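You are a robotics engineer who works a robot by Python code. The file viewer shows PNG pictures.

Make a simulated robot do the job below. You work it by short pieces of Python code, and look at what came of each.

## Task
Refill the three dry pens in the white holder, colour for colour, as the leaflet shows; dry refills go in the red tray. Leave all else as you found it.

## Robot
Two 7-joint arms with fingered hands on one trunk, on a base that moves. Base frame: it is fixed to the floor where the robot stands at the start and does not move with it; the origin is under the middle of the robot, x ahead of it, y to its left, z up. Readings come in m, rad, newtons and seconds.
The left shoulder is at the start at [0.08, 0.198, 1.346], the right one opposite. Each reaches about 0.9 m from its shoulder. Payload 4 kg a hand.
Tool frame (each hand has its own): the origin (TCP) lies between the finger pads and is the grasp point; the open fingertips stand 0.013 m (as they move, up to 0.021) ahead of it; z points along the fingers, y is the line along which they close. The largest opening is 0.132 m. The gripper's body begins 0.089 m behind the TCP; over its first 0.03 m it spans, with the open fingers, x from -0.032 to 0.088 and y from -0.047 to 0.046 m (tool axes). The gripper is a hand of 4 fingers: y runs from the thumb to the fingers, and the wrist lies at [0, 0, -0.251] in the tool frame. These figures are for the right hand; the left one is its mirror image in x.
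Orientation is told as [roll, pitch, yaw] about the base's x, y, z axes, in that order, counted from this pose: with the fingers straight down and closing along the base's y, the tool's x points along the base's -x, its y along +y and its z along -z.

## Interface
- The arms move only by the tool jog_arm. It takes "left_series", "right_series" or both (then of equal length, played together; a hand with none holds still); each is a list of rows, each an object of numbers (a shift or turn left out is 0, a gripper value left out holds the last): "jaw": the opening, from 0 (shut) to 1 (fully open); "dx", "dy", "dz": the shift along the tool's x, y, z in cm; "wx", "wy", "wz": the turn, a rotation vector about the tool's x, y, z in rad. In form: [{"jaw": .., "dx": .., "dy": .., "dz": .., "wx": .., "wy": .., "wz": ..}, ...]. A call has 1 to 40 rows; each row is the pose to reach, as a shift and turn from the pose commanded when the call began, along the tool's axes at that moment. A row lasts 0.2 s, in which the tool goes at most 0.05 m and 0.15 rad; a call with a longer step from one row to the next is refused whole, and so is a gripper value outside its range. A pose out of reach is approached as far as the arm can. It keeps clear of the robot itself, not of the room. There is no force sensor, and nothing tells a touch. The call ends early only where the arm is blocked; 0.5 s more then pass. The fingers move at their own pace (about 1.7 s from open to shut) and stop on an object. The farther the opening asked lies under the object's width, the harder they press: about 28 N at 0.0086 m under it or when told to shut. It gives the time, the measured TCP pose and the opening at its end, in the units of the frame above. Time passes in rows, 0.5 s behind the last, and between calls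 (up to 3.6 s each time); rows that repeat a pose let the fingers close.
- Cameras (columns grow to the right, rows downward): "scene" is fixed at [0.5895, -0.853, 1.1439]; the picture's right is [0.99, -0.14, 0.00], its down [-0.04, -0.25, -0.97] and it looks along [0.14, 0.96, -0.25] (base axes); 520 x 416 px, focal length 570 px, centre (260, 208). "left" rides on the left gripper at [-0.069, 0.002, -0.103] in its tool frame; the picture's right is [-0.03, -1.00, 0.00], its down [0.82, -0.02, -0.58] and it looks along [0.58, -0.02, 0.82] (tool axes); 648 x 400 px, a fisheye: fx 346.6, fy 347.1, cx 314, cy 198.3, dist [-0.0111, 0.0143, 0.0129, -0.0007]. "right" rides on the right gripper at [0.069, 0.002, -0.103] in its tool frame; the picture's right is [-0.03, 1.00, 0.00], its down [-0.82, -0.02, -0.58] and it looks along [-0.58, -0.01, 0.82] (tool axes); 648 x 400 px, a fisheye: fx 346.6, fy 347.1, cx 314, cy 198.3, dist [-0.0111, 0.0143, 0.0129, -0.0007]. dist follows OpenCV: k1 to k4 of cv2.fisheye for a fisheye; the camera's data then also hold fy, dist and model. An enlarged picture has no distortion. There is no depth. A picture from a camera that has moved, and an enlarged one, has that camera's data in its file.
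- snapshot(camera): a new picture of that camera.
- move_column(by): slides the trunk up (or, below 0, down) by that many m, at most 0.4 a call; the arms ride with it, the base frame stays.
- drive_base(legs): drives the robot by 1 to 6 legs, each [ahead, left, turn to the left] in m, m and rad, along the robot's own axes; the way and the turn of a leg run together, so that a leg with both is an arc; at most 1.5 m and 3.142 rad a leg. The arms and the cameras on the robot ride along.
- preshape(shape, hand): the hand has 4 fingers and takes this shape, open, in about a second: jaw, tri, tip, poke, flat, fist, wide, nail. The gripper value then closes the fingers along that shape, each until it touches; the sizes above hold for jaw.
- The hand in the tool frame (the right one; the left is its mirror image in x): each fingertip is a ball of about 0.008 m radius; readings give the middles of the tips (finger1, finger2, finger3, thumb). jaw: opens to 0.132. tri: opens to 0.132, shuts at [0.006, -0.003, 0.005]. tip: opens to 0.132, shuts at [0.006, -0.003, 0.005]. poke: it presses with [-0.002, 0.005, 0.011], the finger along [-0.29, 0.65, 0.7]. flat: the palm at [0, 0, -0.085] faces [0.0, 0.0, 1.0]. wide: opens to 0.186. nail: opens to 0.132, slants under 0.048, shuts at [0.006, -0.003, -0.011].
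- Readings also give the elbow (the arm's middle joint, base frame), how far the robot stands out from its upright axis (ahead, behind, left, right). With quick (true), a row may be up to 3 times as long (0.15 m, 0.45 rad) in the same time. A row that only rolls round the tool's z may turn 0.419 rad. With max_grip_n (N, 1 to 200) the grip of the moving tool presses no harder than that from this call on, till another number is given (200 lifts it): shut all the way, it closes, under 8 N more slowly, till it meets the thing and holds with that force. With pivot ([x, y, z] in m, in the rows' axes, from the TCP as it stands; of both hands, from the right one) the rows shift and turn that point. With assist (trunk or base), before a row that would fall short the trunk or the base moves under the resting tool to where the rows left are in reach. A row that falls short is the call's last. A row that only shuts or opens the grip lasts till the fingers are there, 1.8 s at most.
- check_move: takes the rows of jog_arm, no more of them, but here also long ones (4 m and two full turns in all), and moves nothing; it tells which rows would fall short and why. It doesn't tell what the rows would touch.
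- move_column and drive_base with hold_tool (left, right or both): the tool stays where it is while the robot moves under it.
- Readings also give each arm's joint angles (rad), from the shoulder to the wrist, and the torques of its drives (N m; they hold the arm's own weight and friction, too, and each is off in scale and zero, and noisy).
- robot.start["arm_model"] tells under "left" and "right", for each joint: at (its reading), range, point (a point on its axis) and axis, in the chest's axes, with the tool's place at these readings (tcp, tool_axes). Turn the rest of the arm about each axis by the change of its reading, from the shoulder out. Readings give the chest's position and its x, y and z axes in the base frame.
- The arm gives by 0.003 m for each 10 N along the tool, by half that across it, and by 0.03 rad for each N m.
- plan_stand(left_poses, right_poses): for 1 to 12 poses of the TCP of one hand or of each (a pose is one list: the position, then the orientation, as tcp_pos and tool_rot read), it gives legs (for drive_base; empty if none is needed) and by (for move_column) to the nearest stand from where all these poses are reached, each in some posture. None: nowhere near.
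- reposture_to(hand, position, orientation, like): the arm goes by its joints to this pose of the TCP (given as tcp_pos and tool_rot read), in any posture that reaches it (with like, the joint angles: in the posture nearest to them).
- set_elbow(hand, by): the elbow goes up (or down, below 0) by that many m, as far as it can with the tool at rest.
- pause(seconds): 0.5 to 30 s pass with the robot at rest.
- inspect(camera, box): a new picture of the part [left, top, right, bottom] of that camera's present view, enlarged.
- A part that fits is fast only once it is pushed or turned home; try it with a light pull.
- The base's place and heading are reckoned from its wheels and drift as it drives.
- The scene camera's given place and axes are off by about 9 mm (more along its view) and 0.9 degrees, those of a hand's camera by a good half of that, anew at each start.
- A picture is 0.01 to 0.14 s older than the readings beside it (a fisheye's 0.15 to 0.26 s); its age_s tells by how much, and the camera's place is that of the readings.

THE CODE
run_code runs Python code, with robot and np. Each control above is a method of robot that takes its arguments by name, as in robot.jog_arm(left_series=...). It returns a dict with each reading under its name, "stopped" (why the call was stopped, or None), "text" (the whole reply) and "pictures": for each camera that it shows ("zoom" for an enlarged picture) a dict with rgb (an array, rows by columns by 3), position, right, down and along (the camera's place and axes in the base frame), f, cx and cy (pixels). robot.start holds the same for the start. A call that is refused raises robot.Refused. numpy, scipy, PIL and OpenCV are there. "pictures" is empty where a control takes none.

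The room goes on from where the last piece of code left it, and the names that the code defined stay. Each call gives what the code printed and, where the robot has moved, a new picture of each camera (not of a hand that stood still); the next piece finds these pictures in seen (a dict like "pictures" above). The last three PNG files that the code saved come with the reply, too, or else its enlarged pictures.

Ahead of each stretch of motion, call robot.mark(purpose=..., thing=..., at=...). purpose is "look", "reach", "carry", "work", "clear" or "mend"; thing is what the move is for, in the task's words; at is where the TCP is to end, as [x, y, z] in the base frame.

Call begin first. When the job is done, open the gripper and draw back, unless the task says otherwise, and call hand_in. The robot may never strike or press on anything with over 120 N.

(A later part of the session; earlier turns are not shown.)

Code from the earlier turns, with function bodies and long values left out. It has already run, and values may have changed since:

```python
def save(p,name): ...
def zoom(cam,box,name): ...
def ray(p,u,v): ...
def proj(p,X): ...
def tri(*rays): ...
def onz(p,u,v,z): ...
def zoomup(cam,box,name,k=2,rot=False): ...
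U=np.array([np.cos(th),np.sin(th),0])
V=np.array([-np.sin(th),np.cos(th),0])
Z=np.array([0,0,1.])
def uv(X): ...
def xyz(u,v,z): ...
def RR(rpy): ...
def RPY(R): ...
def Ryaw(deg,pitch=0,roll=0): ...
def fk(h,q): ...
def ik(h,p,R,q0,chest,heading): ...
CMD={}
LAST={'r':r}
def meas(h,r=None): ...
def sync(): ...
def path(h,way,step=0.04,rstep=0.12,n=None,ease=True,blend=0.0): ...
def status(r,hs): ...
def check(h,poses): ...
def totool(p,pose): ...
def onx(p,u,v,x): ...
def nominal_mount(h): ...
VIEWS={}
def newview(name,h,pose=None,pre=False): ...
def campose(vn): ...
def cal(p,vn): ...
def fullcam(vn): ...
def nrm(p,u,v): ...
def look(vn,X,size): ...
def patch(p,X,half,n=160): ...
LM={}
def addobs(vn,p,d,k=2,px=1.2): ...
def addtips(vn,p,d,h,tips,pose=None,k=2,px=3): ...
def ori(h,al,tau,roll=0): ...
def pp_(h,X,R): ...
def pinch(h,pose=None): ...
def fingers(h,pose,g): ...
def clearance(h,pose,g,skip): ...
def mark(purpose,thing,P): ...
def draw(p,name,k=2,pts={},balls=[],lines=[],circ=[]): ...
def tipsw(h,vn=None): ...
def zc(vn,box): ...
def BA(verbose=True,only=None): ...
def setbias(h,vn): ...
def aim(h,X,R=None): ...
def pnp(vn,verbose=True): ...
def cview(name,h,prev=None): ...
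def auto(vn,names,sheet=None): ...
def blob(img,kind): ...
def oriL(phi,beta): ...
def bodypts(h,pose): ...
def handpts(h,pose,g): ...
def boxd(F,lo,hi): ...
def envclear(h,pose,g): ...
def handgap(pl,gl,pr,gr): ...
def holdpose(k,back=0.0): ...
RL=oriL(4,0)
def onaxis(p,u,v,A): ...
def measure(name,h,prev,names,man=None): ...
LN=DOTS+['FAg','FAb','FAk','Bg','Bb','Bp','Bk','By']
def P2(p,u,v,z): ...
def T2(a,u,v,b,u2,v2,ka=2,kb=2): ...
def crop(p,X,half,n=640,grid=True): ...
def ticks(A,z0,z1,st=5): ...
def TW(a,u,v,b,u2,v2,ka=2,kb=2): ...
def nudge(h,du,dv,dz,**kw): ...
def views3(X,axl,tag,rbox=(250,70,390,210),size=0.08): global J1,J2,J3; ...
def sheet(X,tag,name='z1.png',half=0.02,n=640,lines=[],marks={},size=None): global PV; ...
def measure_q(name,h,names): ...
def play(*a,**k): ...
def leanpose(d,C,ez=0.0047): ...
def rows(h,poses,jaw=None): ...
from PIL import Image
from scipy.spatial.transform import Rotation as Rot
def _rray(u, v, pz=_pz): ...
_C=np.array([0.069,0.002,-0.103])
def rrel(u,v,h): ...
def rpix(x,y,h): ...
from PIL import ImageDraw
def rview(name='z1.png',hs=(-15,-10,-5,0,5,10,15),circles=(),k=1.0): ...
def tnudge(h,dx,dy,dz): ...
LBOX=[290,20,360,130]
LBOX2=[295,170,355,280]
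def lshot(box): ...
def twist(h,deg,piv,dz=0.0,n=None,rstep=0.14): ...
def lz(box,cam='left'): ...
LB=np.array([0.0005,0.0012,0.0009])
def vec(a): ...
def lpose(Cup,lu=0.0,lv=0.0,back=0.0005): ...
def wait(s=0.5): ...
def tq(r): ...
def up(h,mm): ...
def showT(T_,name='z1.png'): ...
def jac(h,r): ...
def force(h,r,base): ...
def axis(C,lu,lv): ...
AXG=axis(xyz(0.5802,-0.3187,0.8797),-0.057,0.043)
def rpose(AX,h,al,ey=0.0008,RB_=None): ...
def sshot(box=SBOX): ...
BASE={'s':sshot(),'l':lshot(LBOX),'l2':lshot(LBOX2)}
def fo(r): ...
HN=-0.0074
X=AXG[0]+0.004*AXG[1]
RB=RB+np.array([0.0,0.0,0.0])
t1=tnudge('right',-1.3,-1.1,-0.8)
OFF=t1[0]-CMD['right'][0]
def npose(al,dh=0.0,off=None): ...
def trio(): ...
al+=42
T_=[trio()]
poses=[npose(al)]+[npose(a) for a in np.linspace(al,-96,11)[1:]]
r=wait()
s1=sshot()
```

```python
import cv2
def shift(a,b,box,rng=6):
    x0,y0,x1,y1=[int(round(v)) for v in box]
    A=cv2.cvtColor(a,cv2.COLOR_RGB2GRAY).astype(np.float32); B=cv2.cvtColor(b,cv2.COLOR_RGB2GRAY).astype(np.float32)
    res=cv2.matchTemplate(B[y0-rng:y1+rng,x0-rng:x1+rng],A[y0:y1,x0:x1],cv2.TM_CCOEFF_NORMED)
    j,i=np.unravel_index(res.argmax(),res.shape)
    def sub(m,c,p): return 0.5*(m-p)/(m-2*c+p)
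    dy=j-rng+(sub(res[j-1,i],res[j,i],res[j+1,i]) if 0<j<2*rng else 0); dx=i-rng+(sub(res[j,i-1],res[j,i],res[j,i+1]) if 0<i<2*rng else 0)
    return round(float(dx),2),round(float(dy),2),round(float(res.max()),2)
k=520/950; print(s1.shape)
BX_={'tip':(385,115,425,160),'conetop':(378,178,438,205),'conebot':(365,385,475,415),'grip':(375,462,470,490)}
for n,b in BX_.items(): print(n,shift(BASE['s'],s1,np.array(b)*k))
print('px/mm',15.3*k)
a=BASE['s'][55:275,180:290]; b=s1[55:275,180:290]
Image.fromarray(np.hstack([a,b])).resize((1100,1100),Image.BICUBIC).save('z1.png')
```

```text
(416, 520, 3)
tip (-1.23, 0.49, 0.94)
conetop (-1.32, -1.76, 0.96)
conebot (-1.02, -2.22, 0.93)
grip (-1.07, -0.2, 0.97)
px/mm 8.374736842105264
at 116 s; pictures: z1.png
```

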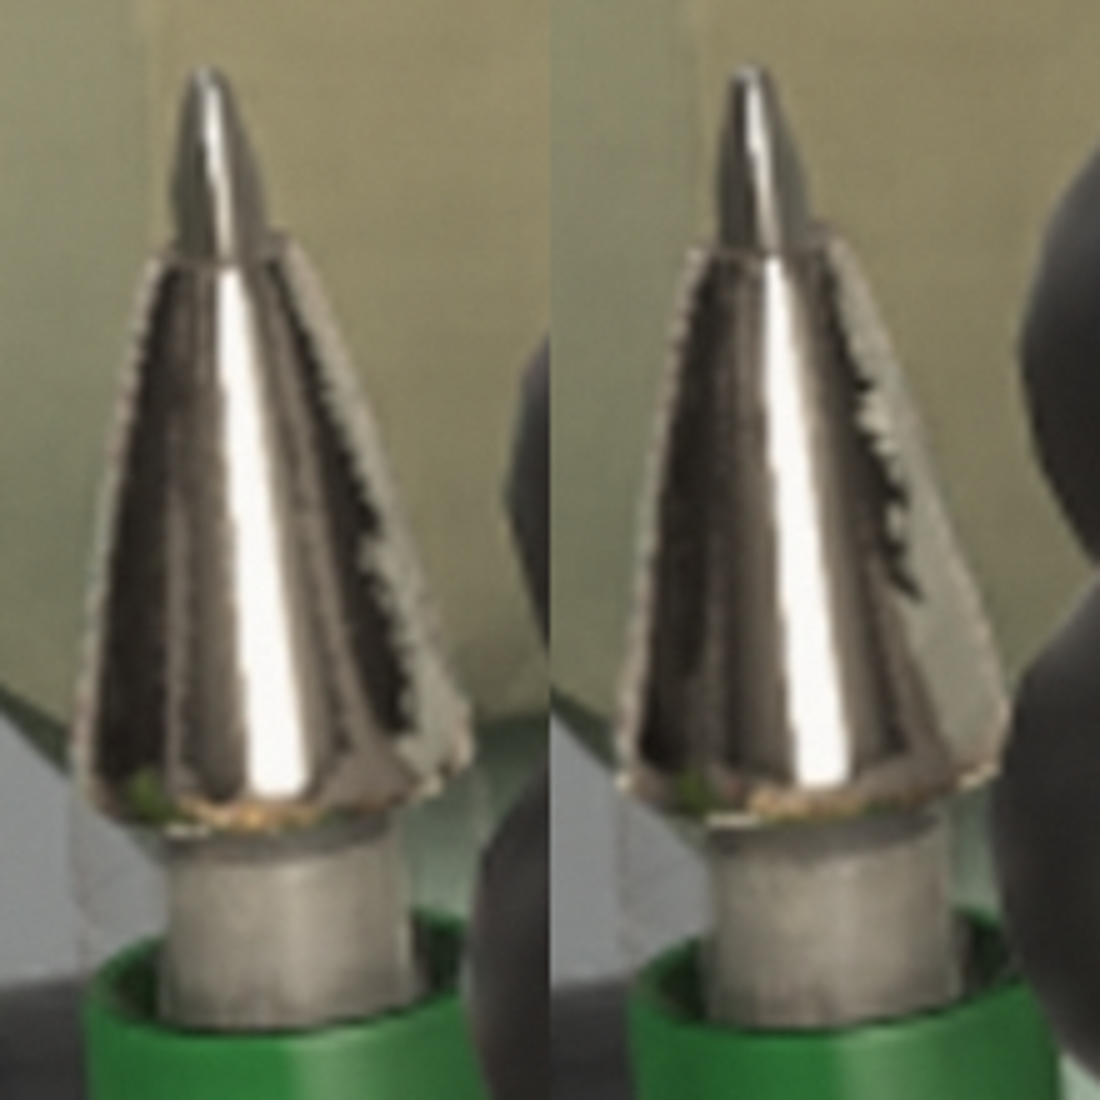

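```python
NB=np.array([0.018,0.0,-0.0112])      # middle between the right ball centres, nail shape
NBOX=[250,115,380,195]
_M=np.array([[-0.03,1.0,0.0],[-0.82,-0.02,-0.58],[-0.58,-0.01,0.82]]).T
_u,_s,_v=np.linalg.svd(_M); _M=_u@_v
_a=_rray(462/0.7,715/0.7); _b=(NB-_C)/np.linalg.norm(NB-_C)
_Rn=Rot.from_rotvec(np.cross(_a,_b)).as_matrix(); print(np.degrees(np.cross(_a,_b)))
NP={}
def npix(x,y,h,q=None,k=None):
    q=q or NP['q']; k=k or NP['k']
    d=_M.T@(_Rn.T@(NB+np.array([x,y,-h])/1000-_C)); return (k*(q['cx']+0.5+q['f']*d[0]/d[2])-0.5,k*(q['cy']+0.5+q['f']*d[1]/d[2])-0.5)
def nray(u,v):
    q=NP['q']; k=NP['k']
    d=_Rn@(_M@np.array([((u+0.5)/k-0.5-q['cx'])/q['f'],((v+0.5)/k-0.5-q['cy'])/q['f'],1.0])); return d/np.linalg.norm(d)
def nrel(u,v,h):
    d=nray(u,v); t=(NB[2]-h/1000-_C[2])/d[2]; return np.round(((_C+t*d)-NB)[:2]*1000,2)
def nview(name='z2.png',hs=(-20,-15,-10,-5,0,5,10,15,20),circles=(),size=800,box=None,tau=0):
    q=robot.inspect(camera='right',box=box or NBOX)['pictures']['zoom']; NP['q']=q; NP['k']=size/648
    im=Image.fromarray(q['rgb']).resize((size,size),Image.LANCZOS); d=ImageDraw.Draw(im)
    s,c=np.sin(np.radians(tau)),np.cos(np.radians(tau))
    for h in hs:
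        u,v=npix(-h*s,0,h*c); d.line([u-7,v,u+7,v],fill=(255,0,0) if h==0 else (255,255,0),width=1); d.line([u,v-4,u,v+4],fill=(255,0,0),width=1); d.text((u+10,v-5),str(h),fill=(255,255,0))
    for h,rad in circles:
        d.line([npix(-h*s+rad*np.cos(a)*c,rad*np.sin(a),h*c+rad*np.cos(a)*s) for a in np.linspace(0,2*np.pi,50)],fill=(0,255,255),width=1)
    if name: im.save(name)
    return im
def rn(X,al,d=None,tau=0.0,rb=None,ey=0.0003):
    "right pose (nail shape) with the ball centres on X"
    d=Z if d is None else d
    R=Rot.from_rotvec(np.cross(Z,d)).as_matrix()@ori('right',al,tau)
    return (np.array(X)-R@NB-vec(RB if rb is None else rb)-R[:,1]*ey,R)
def nball(pose=None):
    P,R=pose or CMD['right']; return P+R@NB
LCAGE=np.array([0,0,-0.0067])
WS=xyz(0.558,-0.323,0.8011)      # barrel's bottom at the work place
def lcage(B,back=0.0,lb=None):
    return (B+[0,0,0.046]-RL@(LCAGE+[0,0,back])-vec(LB if lb is None else lb),RL)
def nailpts(h,pose,g):
    P,R=pose; out=[]; w=g/2+0.008
    for x in (0.018,-0.018):
        for s in (1,-1):
            pts=[(w,-0.0112,0.0085),(w+0.023,-0.0165,0.0115),(w+0.042,-0.046,0.0125),(0.037,-0.09,0.0125)]
            for a,b in zip(pts[:-1],pts[1:]):
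                for t in np.linspace(0,1,7):
                    y,z,rad=np.array(a)*(1-t)+np.array(b)*t; out.append([*(P+R@np.array([x,s*y,z])),rad])
    sx=1 if h=='right' else -1
    out.append([*(P+R@np.array([sx*0.069,0.0,-0.110])),0.021]); out.append([*(P+R@np.array([sx*0.045,0.0,-0.112])),0.010])
    for x in (-0.012,0.012):
        for y in (-0.027,0,0.027):
            for z in (-0.11,-0.135): out.append([*(P+R@np.array([x,y,z])),0.024])
    return np.array(out)
def gap2(A,B): return (np.linalg.norm(A[:,None,:3]-B[None,:,:3],axis=2)-A[:,None,3]-B[None,:,3]).min()
def pens_clear(A,skip=''):
    best=1
    for k in 'gbpky':
        if k in skip: continue
        T=LM['top'+k]
        for c,rad,zt in ((T,0.0062,0.903),(T-0.008*V,0.003,0.898)):
            dh=np.maximum(np.linalg.norm(A[:,:2]-c[:2],axis=1)-rad,0); dz=np.maximum(A[:,2]-zt,0)
            best=min(best,(np.hypot(dh,dz)-A[:,3]).min())
    return round(best*1000,1)
LW=lcage(WS); A=nailpts('left',LW,0.004)
for al in range(-90,241,30):
    po=rn(WS+[0,0,0.1101+0.0093],al); B=nailpts('right',po,0.012)
    print(al,round(gap2(A,B)*1000,1),pens_clear(B))
print(pens_clear(nailpts('left',LW,0.015)))
check('left',[lcage(WS,0.05),LW])
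check('right',[rn(WS+[0,0,0.1194],al) for al in (-90,0,90,170,240)])
```

```text
[0.707  1.0179 0.415 ]
-90 24.8 10.4
-60 31.0 10.1
-30 39.6 12.9
0 38.6 10.2
30 38.3 10.8
60 38.8 11.8
90 34.5 10.3
120 30.3 10.0
150 20.1 12.8
180 31.6 15.0
210 36.7 19.4
240 21.2 14.4
19.9
every row is in reach
left fingertips at the last pose, as now bent (base frame): [[0.646, -0.091, 0.864], [0.646, -0.091, 0.828], [0.648, -0.095, 0.828], [0.647, -0.095, 0.865]]
every row is in reach
right fingertips at the last pose, as now bent (base frame): [[0.649, -0.102, 0.92], [0.63, -0.132, 0.92], [0.608, -0.119, 0.92], [0.625, -0.088, 0.92]]
at 116 s; pictures: scene
```

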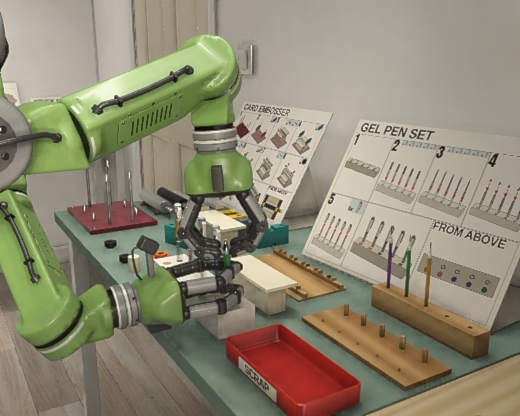

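```python
t1=tnudge('right',0.8,0,11.3)
mark('reach','green pen',t1[0])
r=play(right=[CMD['right']]+path('right',[t1],n=3),rjaw=0.115); r=wait(); fo(r)
nview(circles=[(2,4.6),(14.5,1.8)])
sheet(AXG[0],'t9','z1.png',half=0.02,marks={'c':AXG[0]})
```

```text
right t 117.5 uvz [ 0.5703 -0.3358  0.868 ] err mm(uvz) [-1.7 -1.4  0.7] rot err [-0.002 -0.003 -0.002] gap 0.0145
  tips [[0.018, 0.0153, -0.0117], [-0.0178, 0.0147, -0.0104], [-0.0181, -0.0147, -0.0111], [0.0176, -0.0159, -0.011]] 
  q [-0.251, -0.649, 0.937, 1.571, 2.253, 2.278, 3.011] chest [0.262, -0.0998, 1.3508]
118.0 L [-15.2   0.8  -1.7] R [ 0.1 -0.2 -1.5] j7 0.2 gap 0.0145 [0.018, 0.0153, -0.0117] [0.0176, -0.0159, -0.011]
at 118 s; pictures: scene, right, z2.png, z1.png
```

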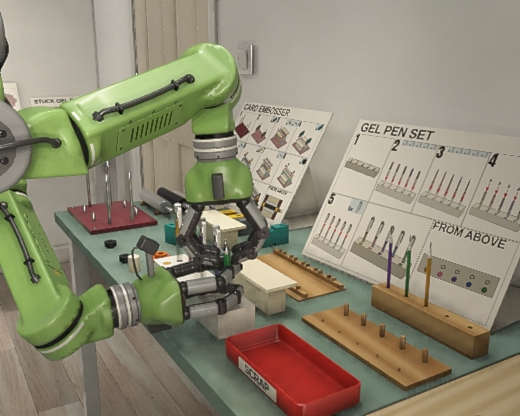

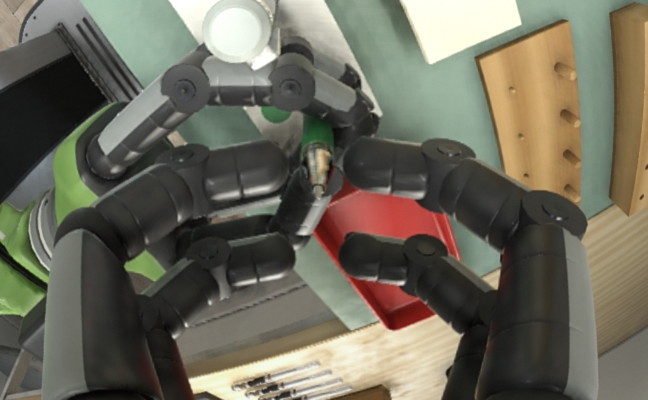

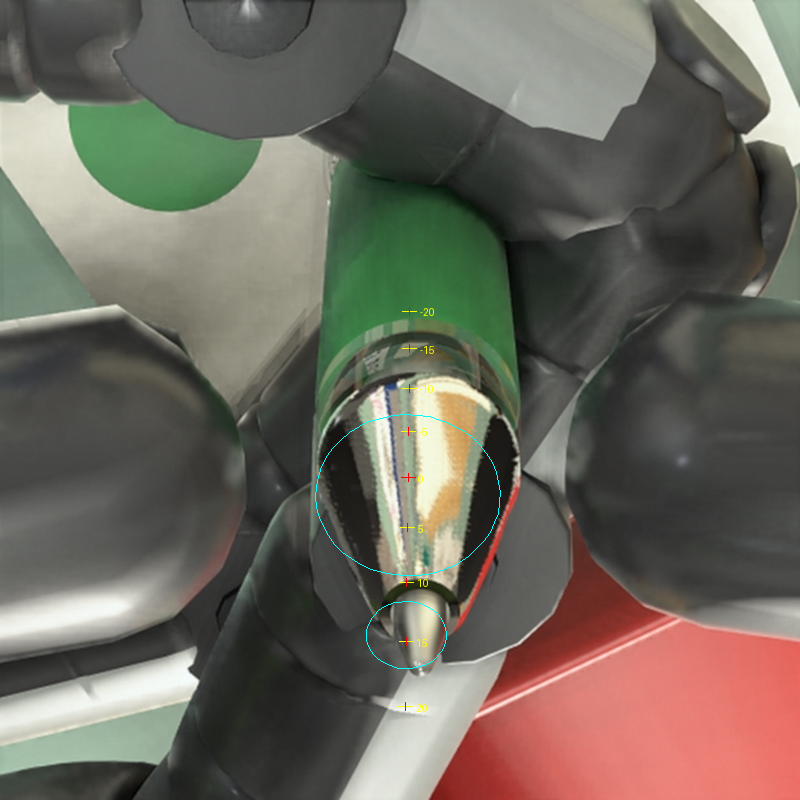

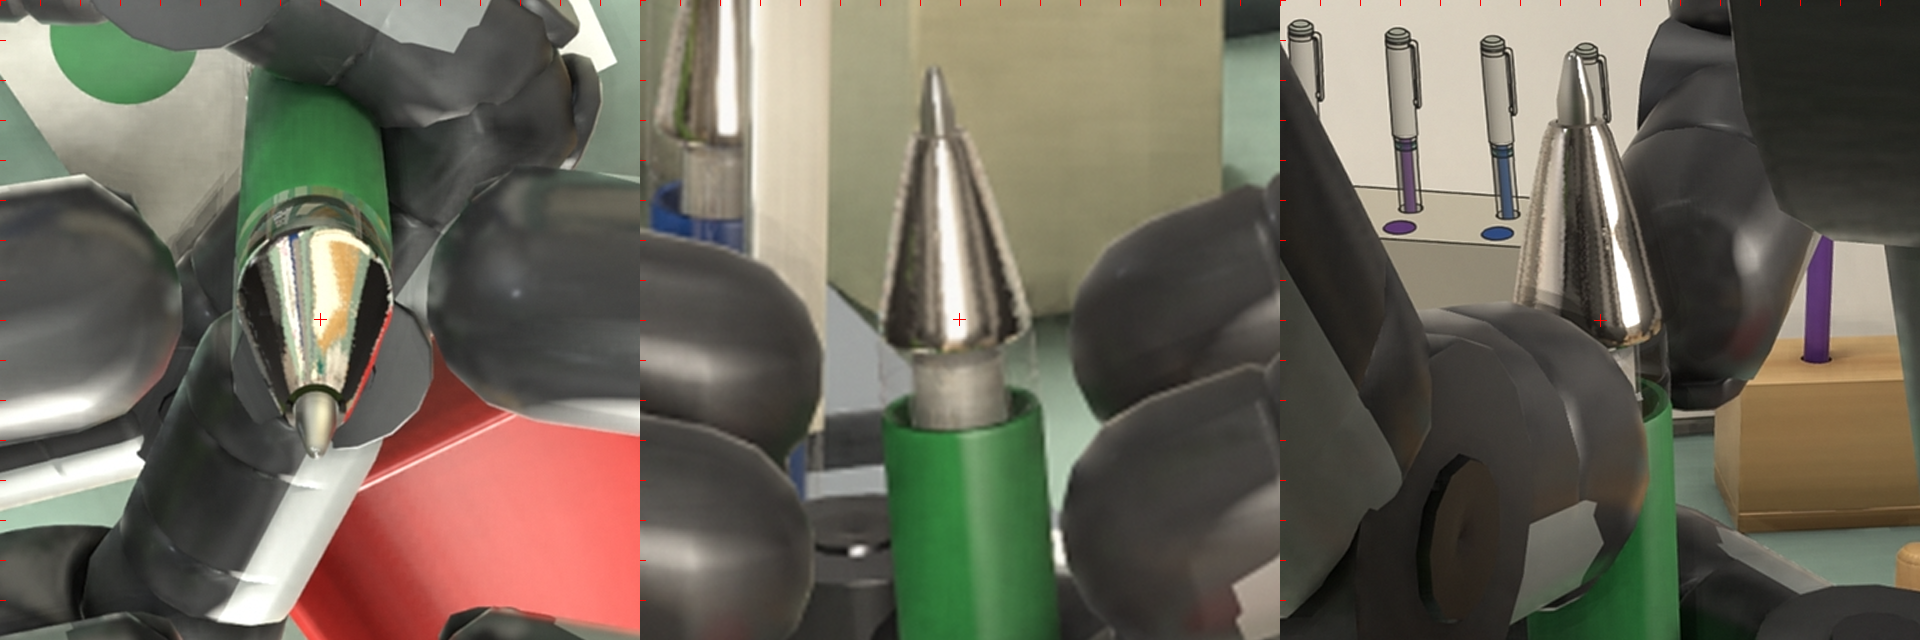

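```python
t1=tnudge('right',0,0.3,1.0)
r=play(right=[t1,t1],rjaw=[0.115,0],max_grip_n=16,quiet=True)
GB=nball()   # commanded ball point at the grasp
lb=lcage(WS,0.045)
P,R=CMD['left']
mid=(P-0.02*U,R)
mark('clear','green pen barrel',lb[0])
poses=[CMD['left']]*2+path('left',[mid,lb],step=0.03,blend=0.01)
r=play(left=poses,ljaw=0.16); r=wait(); fo(r)
print(uv(CMD['left'][0]))
nview(circles=[(2,4.6),(14.5,1.8)])
sheet(AXG[0]-[0,0,0.03],'t9','z1.png',half=0.06,marks={'c':AXG[0]})
```

```text
left t 121.6 uvz [ 0.5182 -0.3209  0.8458] err mm(uvz) [-1.1  0.7 -0.4] rot err [-0.003  0.    -0.   ] gap 0.0208
  tips [[-0.0179, 0.0187, 0.0043], [0.0177, 0.019, 0.0044], [0.0175, -0.0187, 0.0053], [-0.0187, -0.0189, 0.0049]] 
  q [-1.606, 0.016, 0.105, 0.96, 0.956, 1.899, -0.115] chest [0.2571, -0.1009, 1.3527]
122.1 L [ 1.  -0.3  0.3] R [-3.5  1.  -0.2] j7 0.15 gap 0.0021 [0.0172, 0.0113, -0.0102] [0.0185, -0.0097, -0.0113]
[ 0.5193 -0.3215  0.8462]
at 122 s; pictures: scene, right, left, z2.png, z1.png
```

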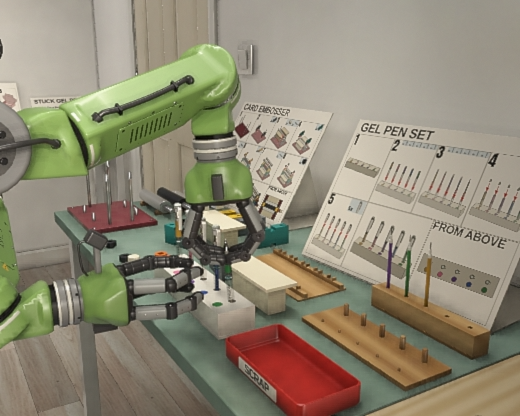

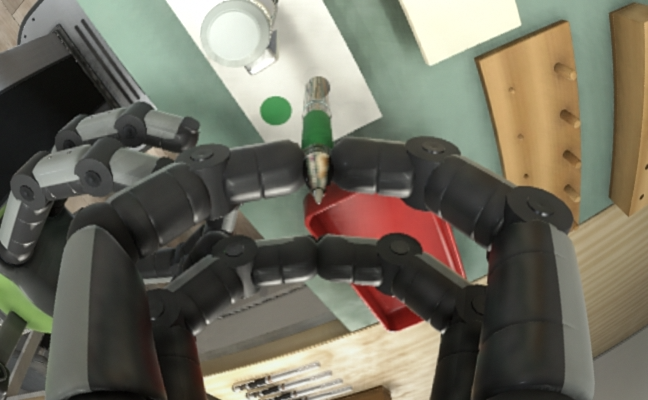

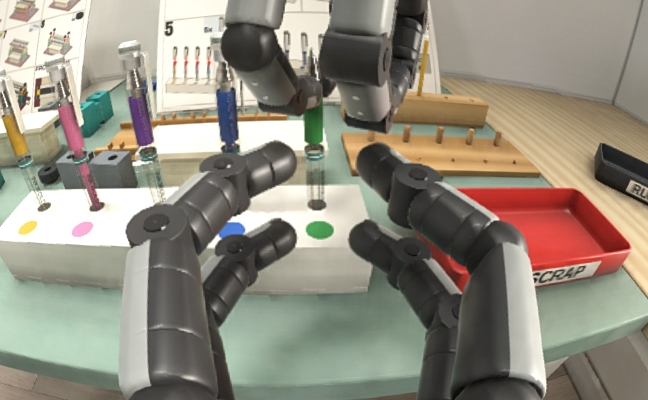

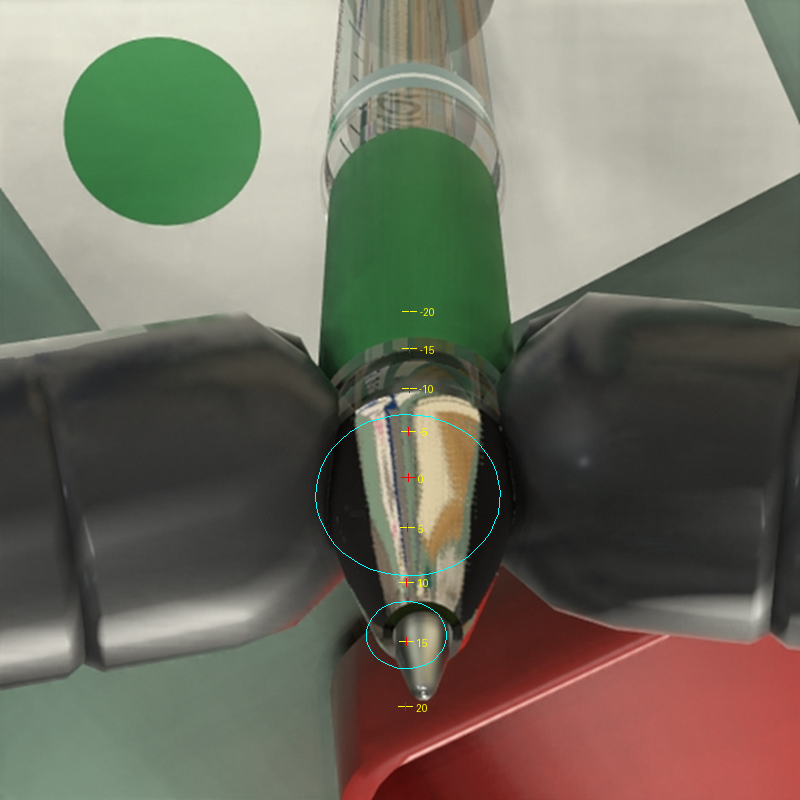

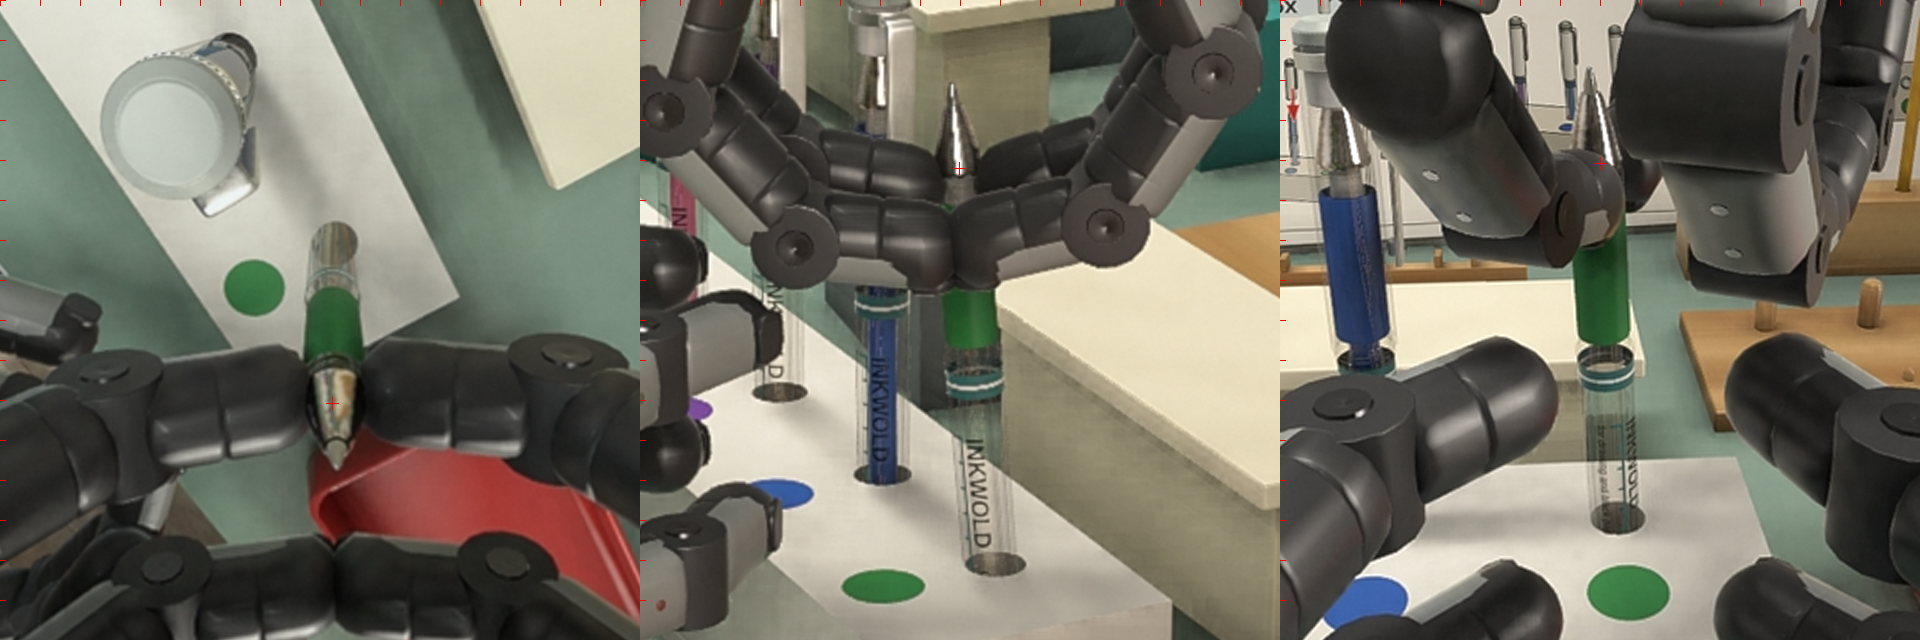

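```python
HG=LM['holeg'].copy(); HG[2]=0.7696
LBALL=0.1083
w1=rn(HG+[0,0,LBALL+0.006],-94); w2=rn(HG+[0,0,LBALL+0.0365],-92); w3=rn(WS+[0,0,LBALL+0.004],-92)
poses=path('right',[w1],n=2)
CMDs=CMD['right']; CMD['right']=w1; poses+=path('right',[w2],n=3); CMD['right']=w2; poses+=path('right',[w3],n=3); CMD['right']=CMDs
check('right',poses)
mark('carry','green pen',w3[0])
r=play(right=poses)
mark('reach','green pen barrel',lcage(WS)[0])
r=robot.preshape(shape='nail',hand='left'); LAST['r']=r
r=play(left=[CMD['left']],ljaw=0.11,max_grip_n=20); r=wait(); fo(r)
nview(circles=[(2,4.6),(14.5,1.8)])
sheet(WS+[0,0,0.055],'t9','z1.png',half=0.07,marks={'c':WS,'d':WS+[0,0,0.11]})
```

```text
every row is in reach
right fingertips at the last pose, as now bent (base frame): [[0.648, -0.095, 0.913], [0.642, -0.131, 0.914], [0.63, -0.131, 0.914], [0.628, -0.094, 0.913]]
right t 124.6 uvz [ 0.5508 -0.3377  0.9028] err mm(uvz) [-1.   0.5  0.3] rot err [ 0.001 -0.005 -0.001] gap 0.002
  tips [[0.0181, 0.0102, -0.0111], [-0.0185, 0.0059, -0.0121], [-0.0183, -0.0065, -0.0115], [0.019, -0.0104, -0.0104]] 
  q [-0.209, -0.742, 1.091, 1.574, 2.169, 2.478, 2.77] chest [0.2581, -0.1008, 1.3523]
left t 128.4 uvz [ 0.5177 -0.3208  0.846 ] err mm(uvz) [-1.6  0.7 -0.2] rot err [-0.002 -0.001  0.001] gap 0.0134
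  tips [[-0.0183, 0.014, -0.0104], [0.0177, 0.0144, -0.0106], [0.018, -0.014, -0.0105], [-0.0182, -0.0162, -0.0118]] 
  q [-1.606, 0.017, 0.103, 0.956, 0.955, 1.901, -0.115] chest [0.2582, -0.1008, 1.3523]
128.9 L [ 0.1 -0.2 -0.1] R [-0.6 -0.2 -1. ] j7 0.17 gap 0.002 [0.0181, 0.0102, -0.0111] [0.018, -0.0096, -0.0098]
at 129 s; pictures: scene, right, left, z2.png, z1.png
```

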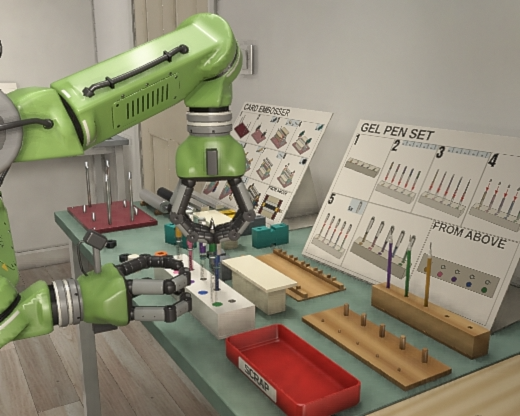

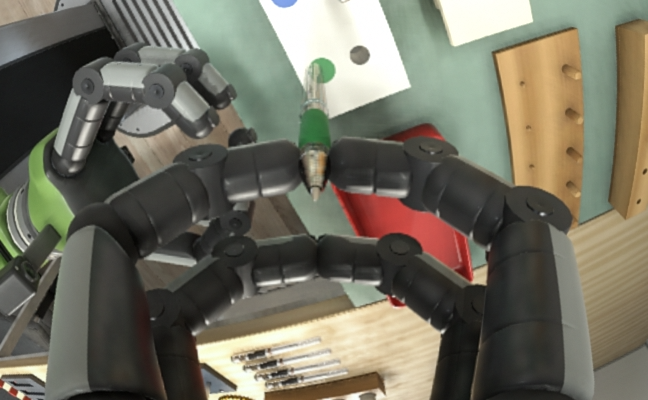

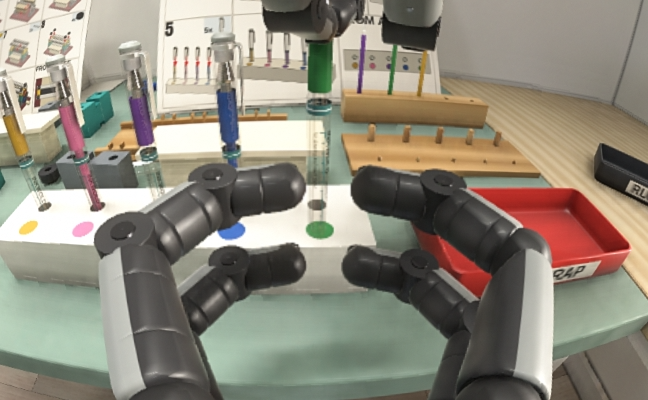

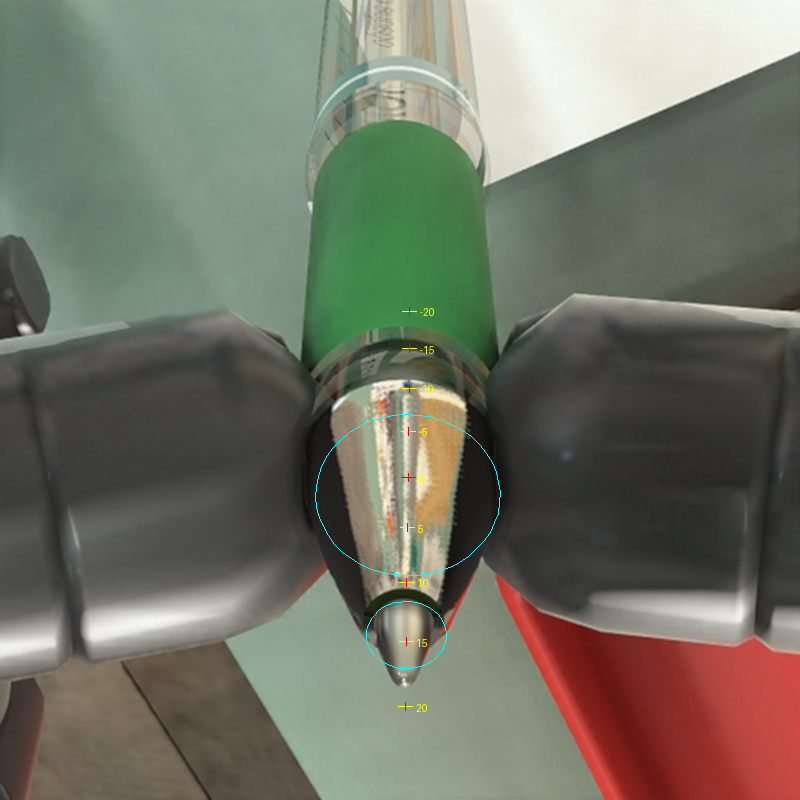

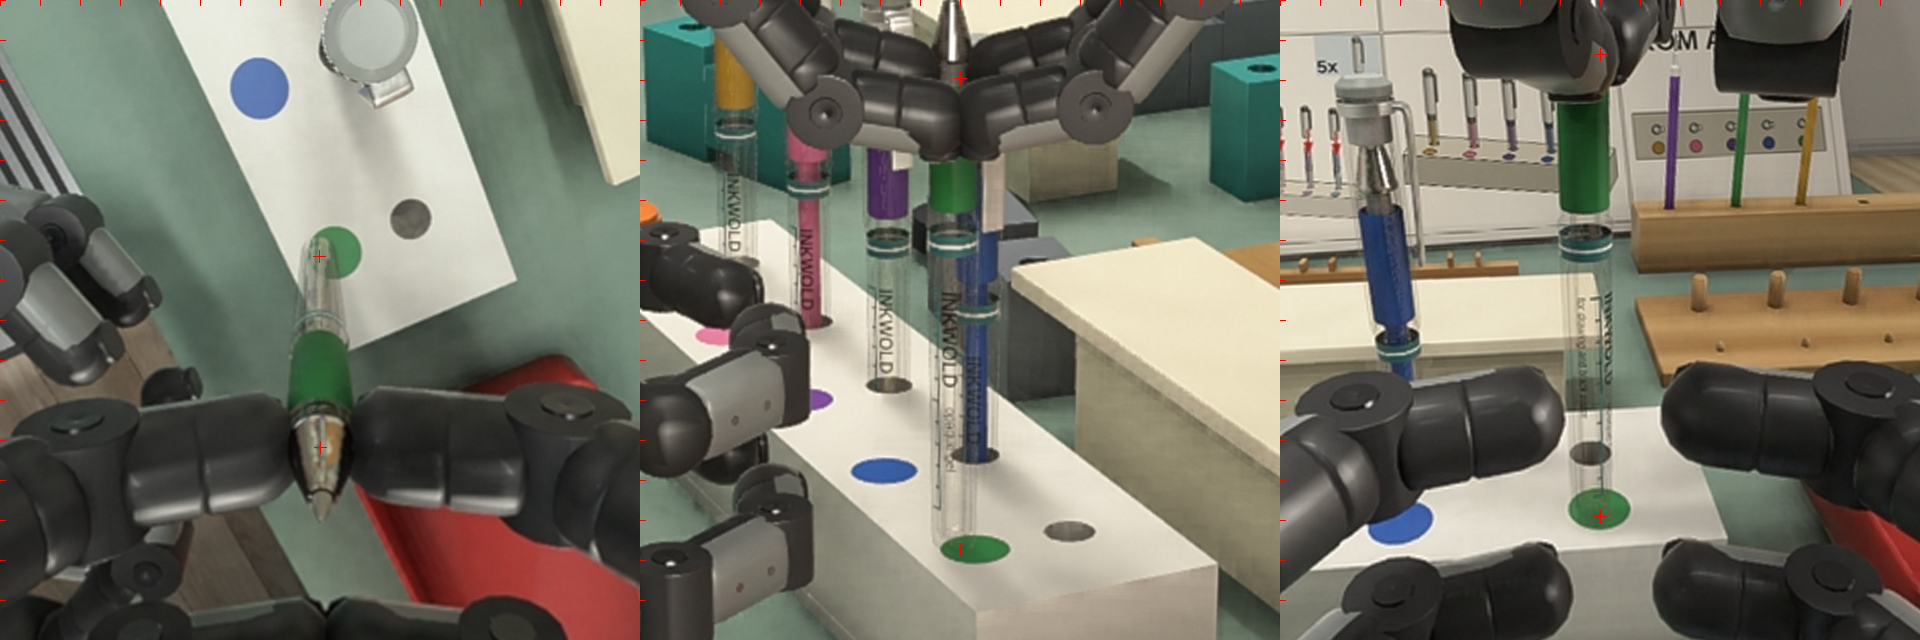

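```python
sheet(WS+[0,0,0.004],'t9','z1.png',half=0.016,marks={'c':WS})
sheet(WS+[0,0,0.075],'t9','z2.png',half=0.016,marks={'c':WS+[0,0,0.075]})
measure('L','left',None,LN)
```

```text
L auto ['dotk', 'doty', 'FAb', 'FAk', 'Bb', 'Bp', 'Bk', 'By']
L e [-0.7  1.1 -0.2 -1.1  0.8  5.4] sd [0.1 0.5 0.4 1.4 0.9 1.2] res {'dotk': 0.4, 'doty': 0.3, 'FAb': 0.1, 'FAk': 0.1, 'Bb': 0.1, 'Bp': 0.2, 'Bk': 0.1, 'By': 0.3}
true pinch [ 0.5245 -0.3206  0.864 ] minus cmd [-0.2  1.3 -0.2]
at 129 s; pictures: z1.png, z2.png
```

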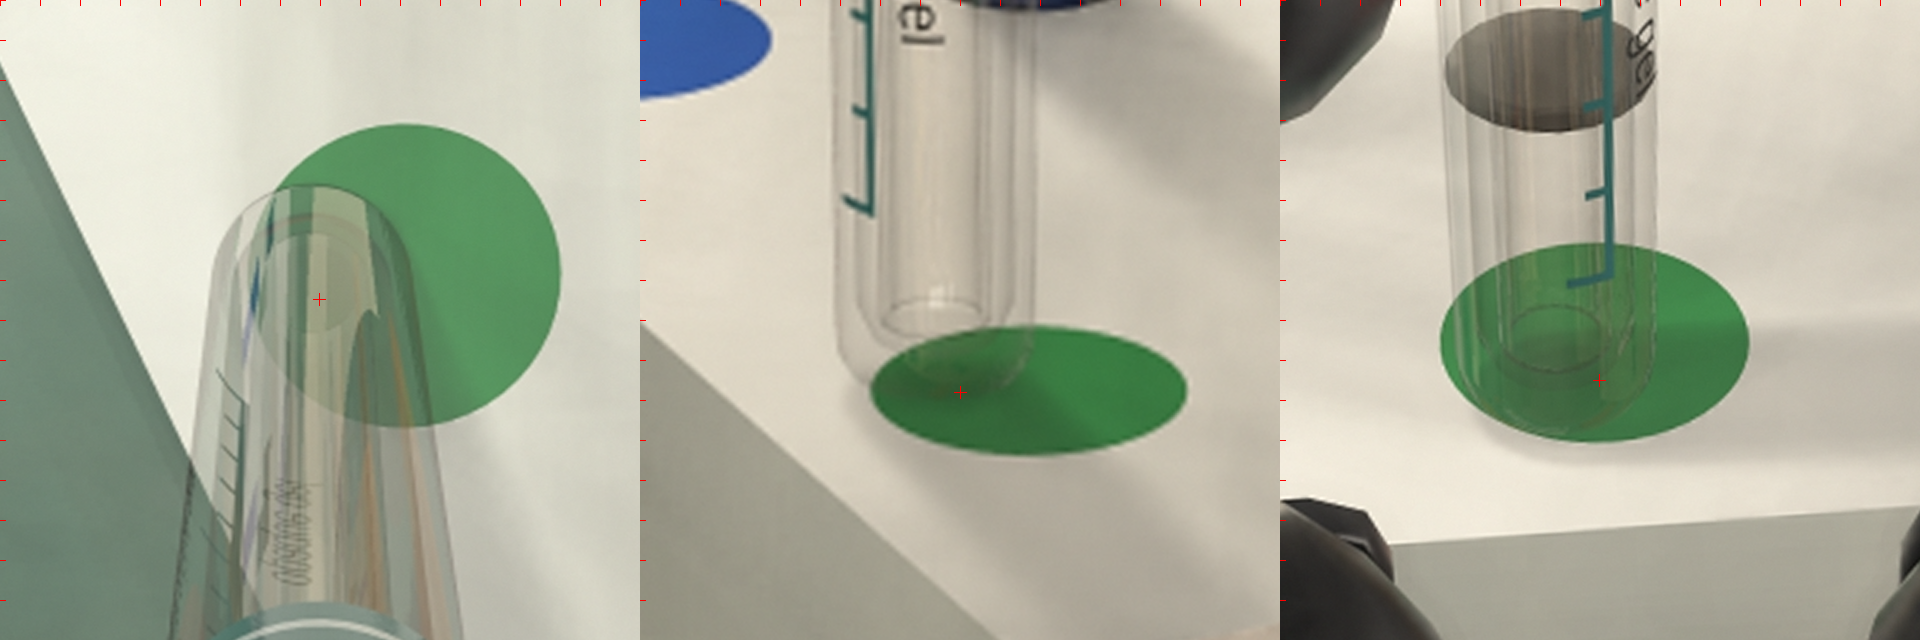

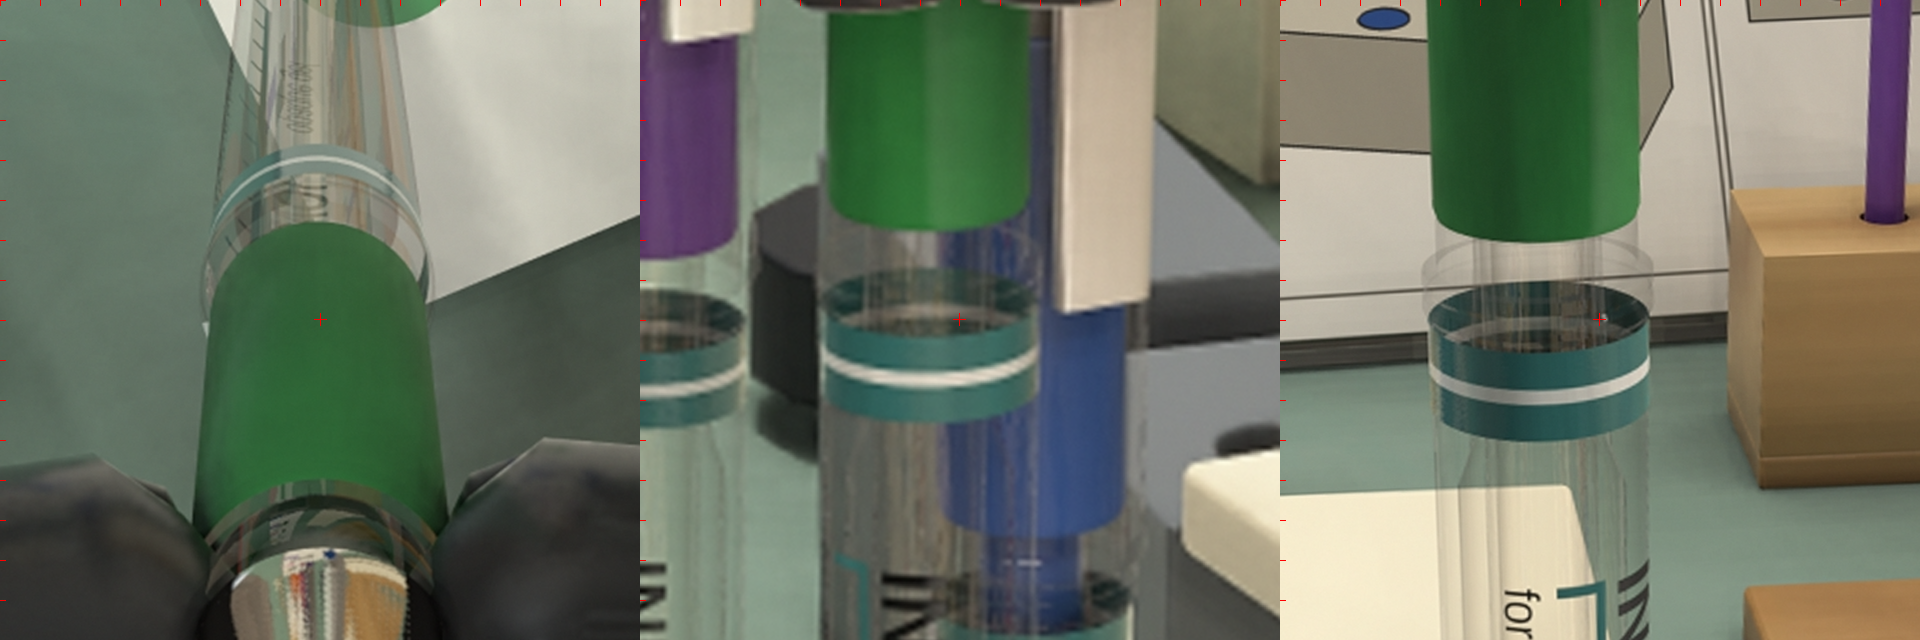

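```python
LB=np.array([-0.0001,0.0013,-0.0001])
WSg=xyz(0.5577,-0.3202,0.8008)
LW=lcage(WSg)
mark('reach','green pen barrel',LW[0])
r=play(left=path('left',[lcage(WSg,0.02),LW],n=5)); r=wait(); fo(r)
measure('L','left',None,LN)
X=WSg+[0,0,0.064]
sheet(X,'t9','z1.png',half=0.025,marks={'c':X})
P,R=VIEWS['L']['fit']; print('barrel in left tool frame',R.T@(X-P))
```

```text
left t 130.3 uvz [ 0.5654 -0.3201  0.8471] err mm(uvz) [1.  1.8 0.2] rot err [-0.003 -0.001  0.005] gap 0.0146
  tips [[-0.0178, 0.0146, -0.0114], [0.0177, 0.0147, -0.012], [0.0174, -0.0154, -0.0111], [-0.0185, -0.0147, -0.0106]] 
  q [-1.452, 0.016, 0.105, 0.967, 0.97, 1.716, -0.031] chest [0.2585, -0.1008, 1.3523]
130.8 L [ 0.4 -0.1  0.1] R [-0.5 -0.2 -1.1] j7 0.21 gap 0.002 [0.0181, 0.0102, -0.0111] [0.018, -0.0096, -0.0098]
L auto ['dotk', 'FAb', 'FAk', 'By']
L e [ 1.1  2.1  1.4 -0.4  1.2  5.8] sd [0.2 0.9 0.8 1.6 2.1 2.5] res {'dotk': 0.3, 'FAb': 0.3, 'FAk': 0.2, 'By': 0.4}
true pinch [ 0.5718 -0.3207  0.8663] minus cmd [1.8 1.6 1.4]
barrel in left tool frame [-0.0165 -0.0004 -0.0086]
at 131 s; pictures: scene, left, z1.png
```

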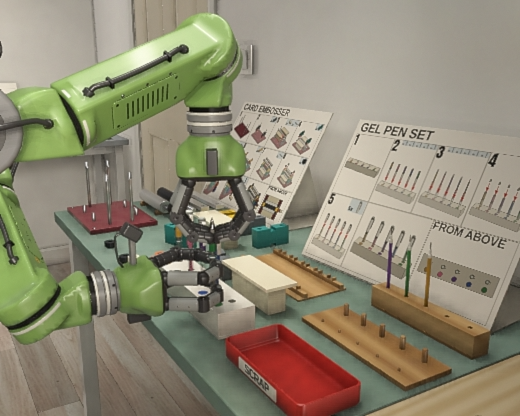

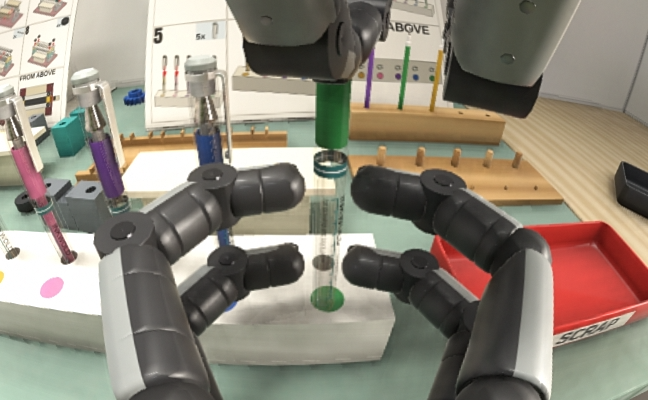

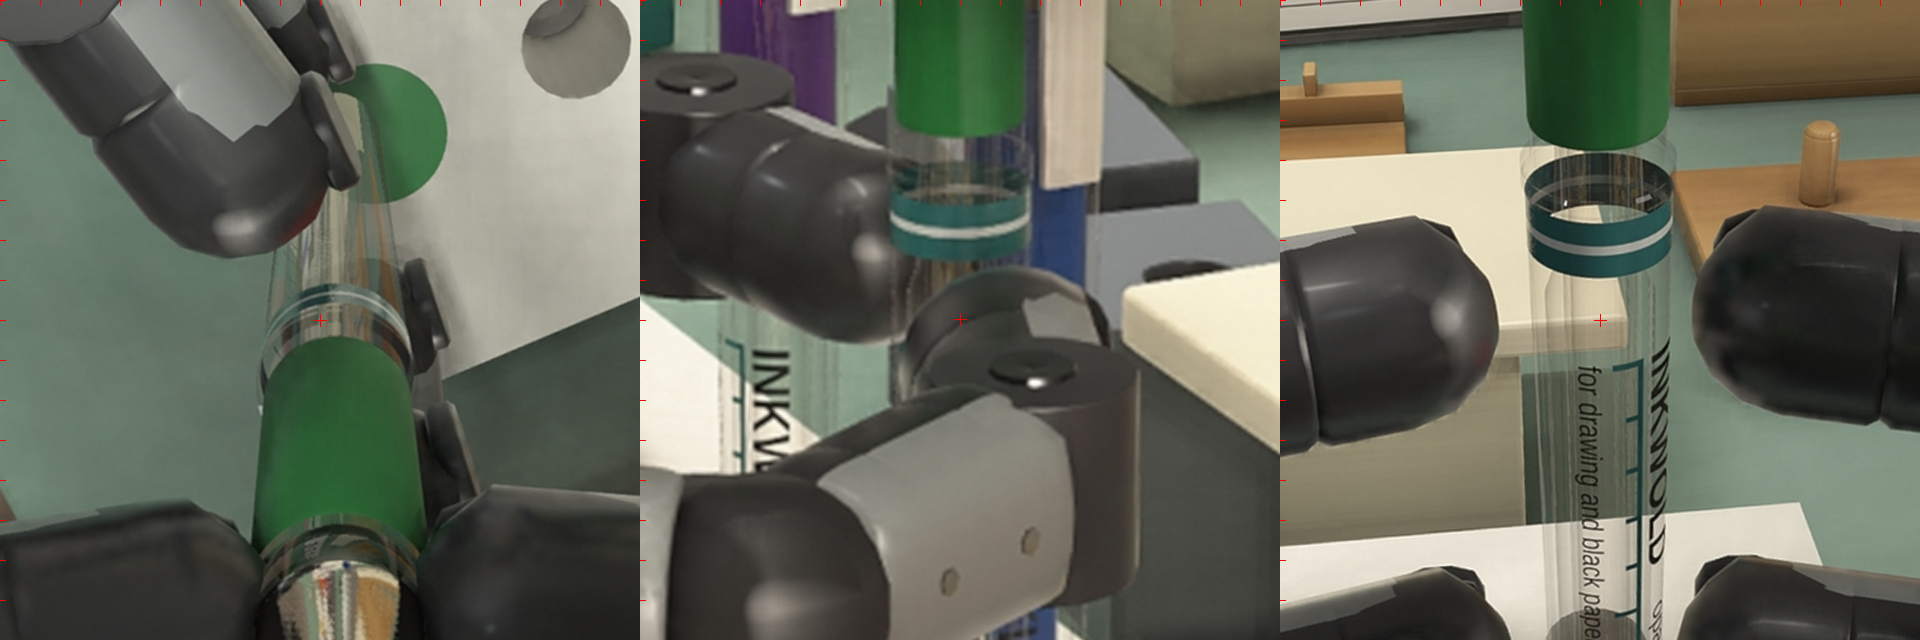

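```python
t1=tnudge('left',0.8,-0.3,-1.9)
r=play(left=[t1,t1],ljaw=[0.11,0],max_grip_n=22); r=wait(); fo(r)
print(r['left_fingertips'])
measure('L','left',None,LN)
sheet(X,'t9','z1.png',half=0.025,marks={'c':X})
```

```text
left t 131.9 uvz [ 0.5633 -0.3208  0.8464] err mm(uvz) [0.7 1.4 0.3] rot err [-0.004 -0.001  0.004] gap 0.0067
  tips [[-0.0172, 0.011, -0.0112], [0.0177, 0.0104, -0.0107], [0.0184, -0.0106, -0.0116], [-0.0185, -0.0112, -0.0118]] 
  q [-1.463, 0.019, 0.103, 0.962, 0.969, 1.726, -0.031] chest [0.2584, -0.1007, 1.3523]
132.4 L [-0.2 -0.9  0. ] R [-1.3  0.6 -0.1] j7 0.18 gap 0.002 [0.0181, 0.0102, -0.0111] [0.018, -0.0096, -0.0098]
[[-0.0172, 0.011, -0.0112], [0.0177, 0.0104, -0.0107], [0.0184, -0.0106, -0.0116], [-0.0185, -0.0112, -0.0118]]
L auto ['dotk', 'FAb', 'FAk', 'Bb', 'Bp', 'Bk', 'By']
L e [ 0.4  1.7  1.  -2.   0.5  5.7] sd [0.2 0.8 0.7 1.4 1.9 2.3] res {'dotk': 0.3, 'FAb': 0.4, 'FAk': 0.1, 'Bb': 0.2, 'Bp': 0.5, 'Bk': 0.2, 'By': 0.2}
true pinch [ 0.5691 -0.3211  0.8651] minus cmd [1.1 1.4 1. ]
at 132 s; pictures: scene, left, z1.png
```

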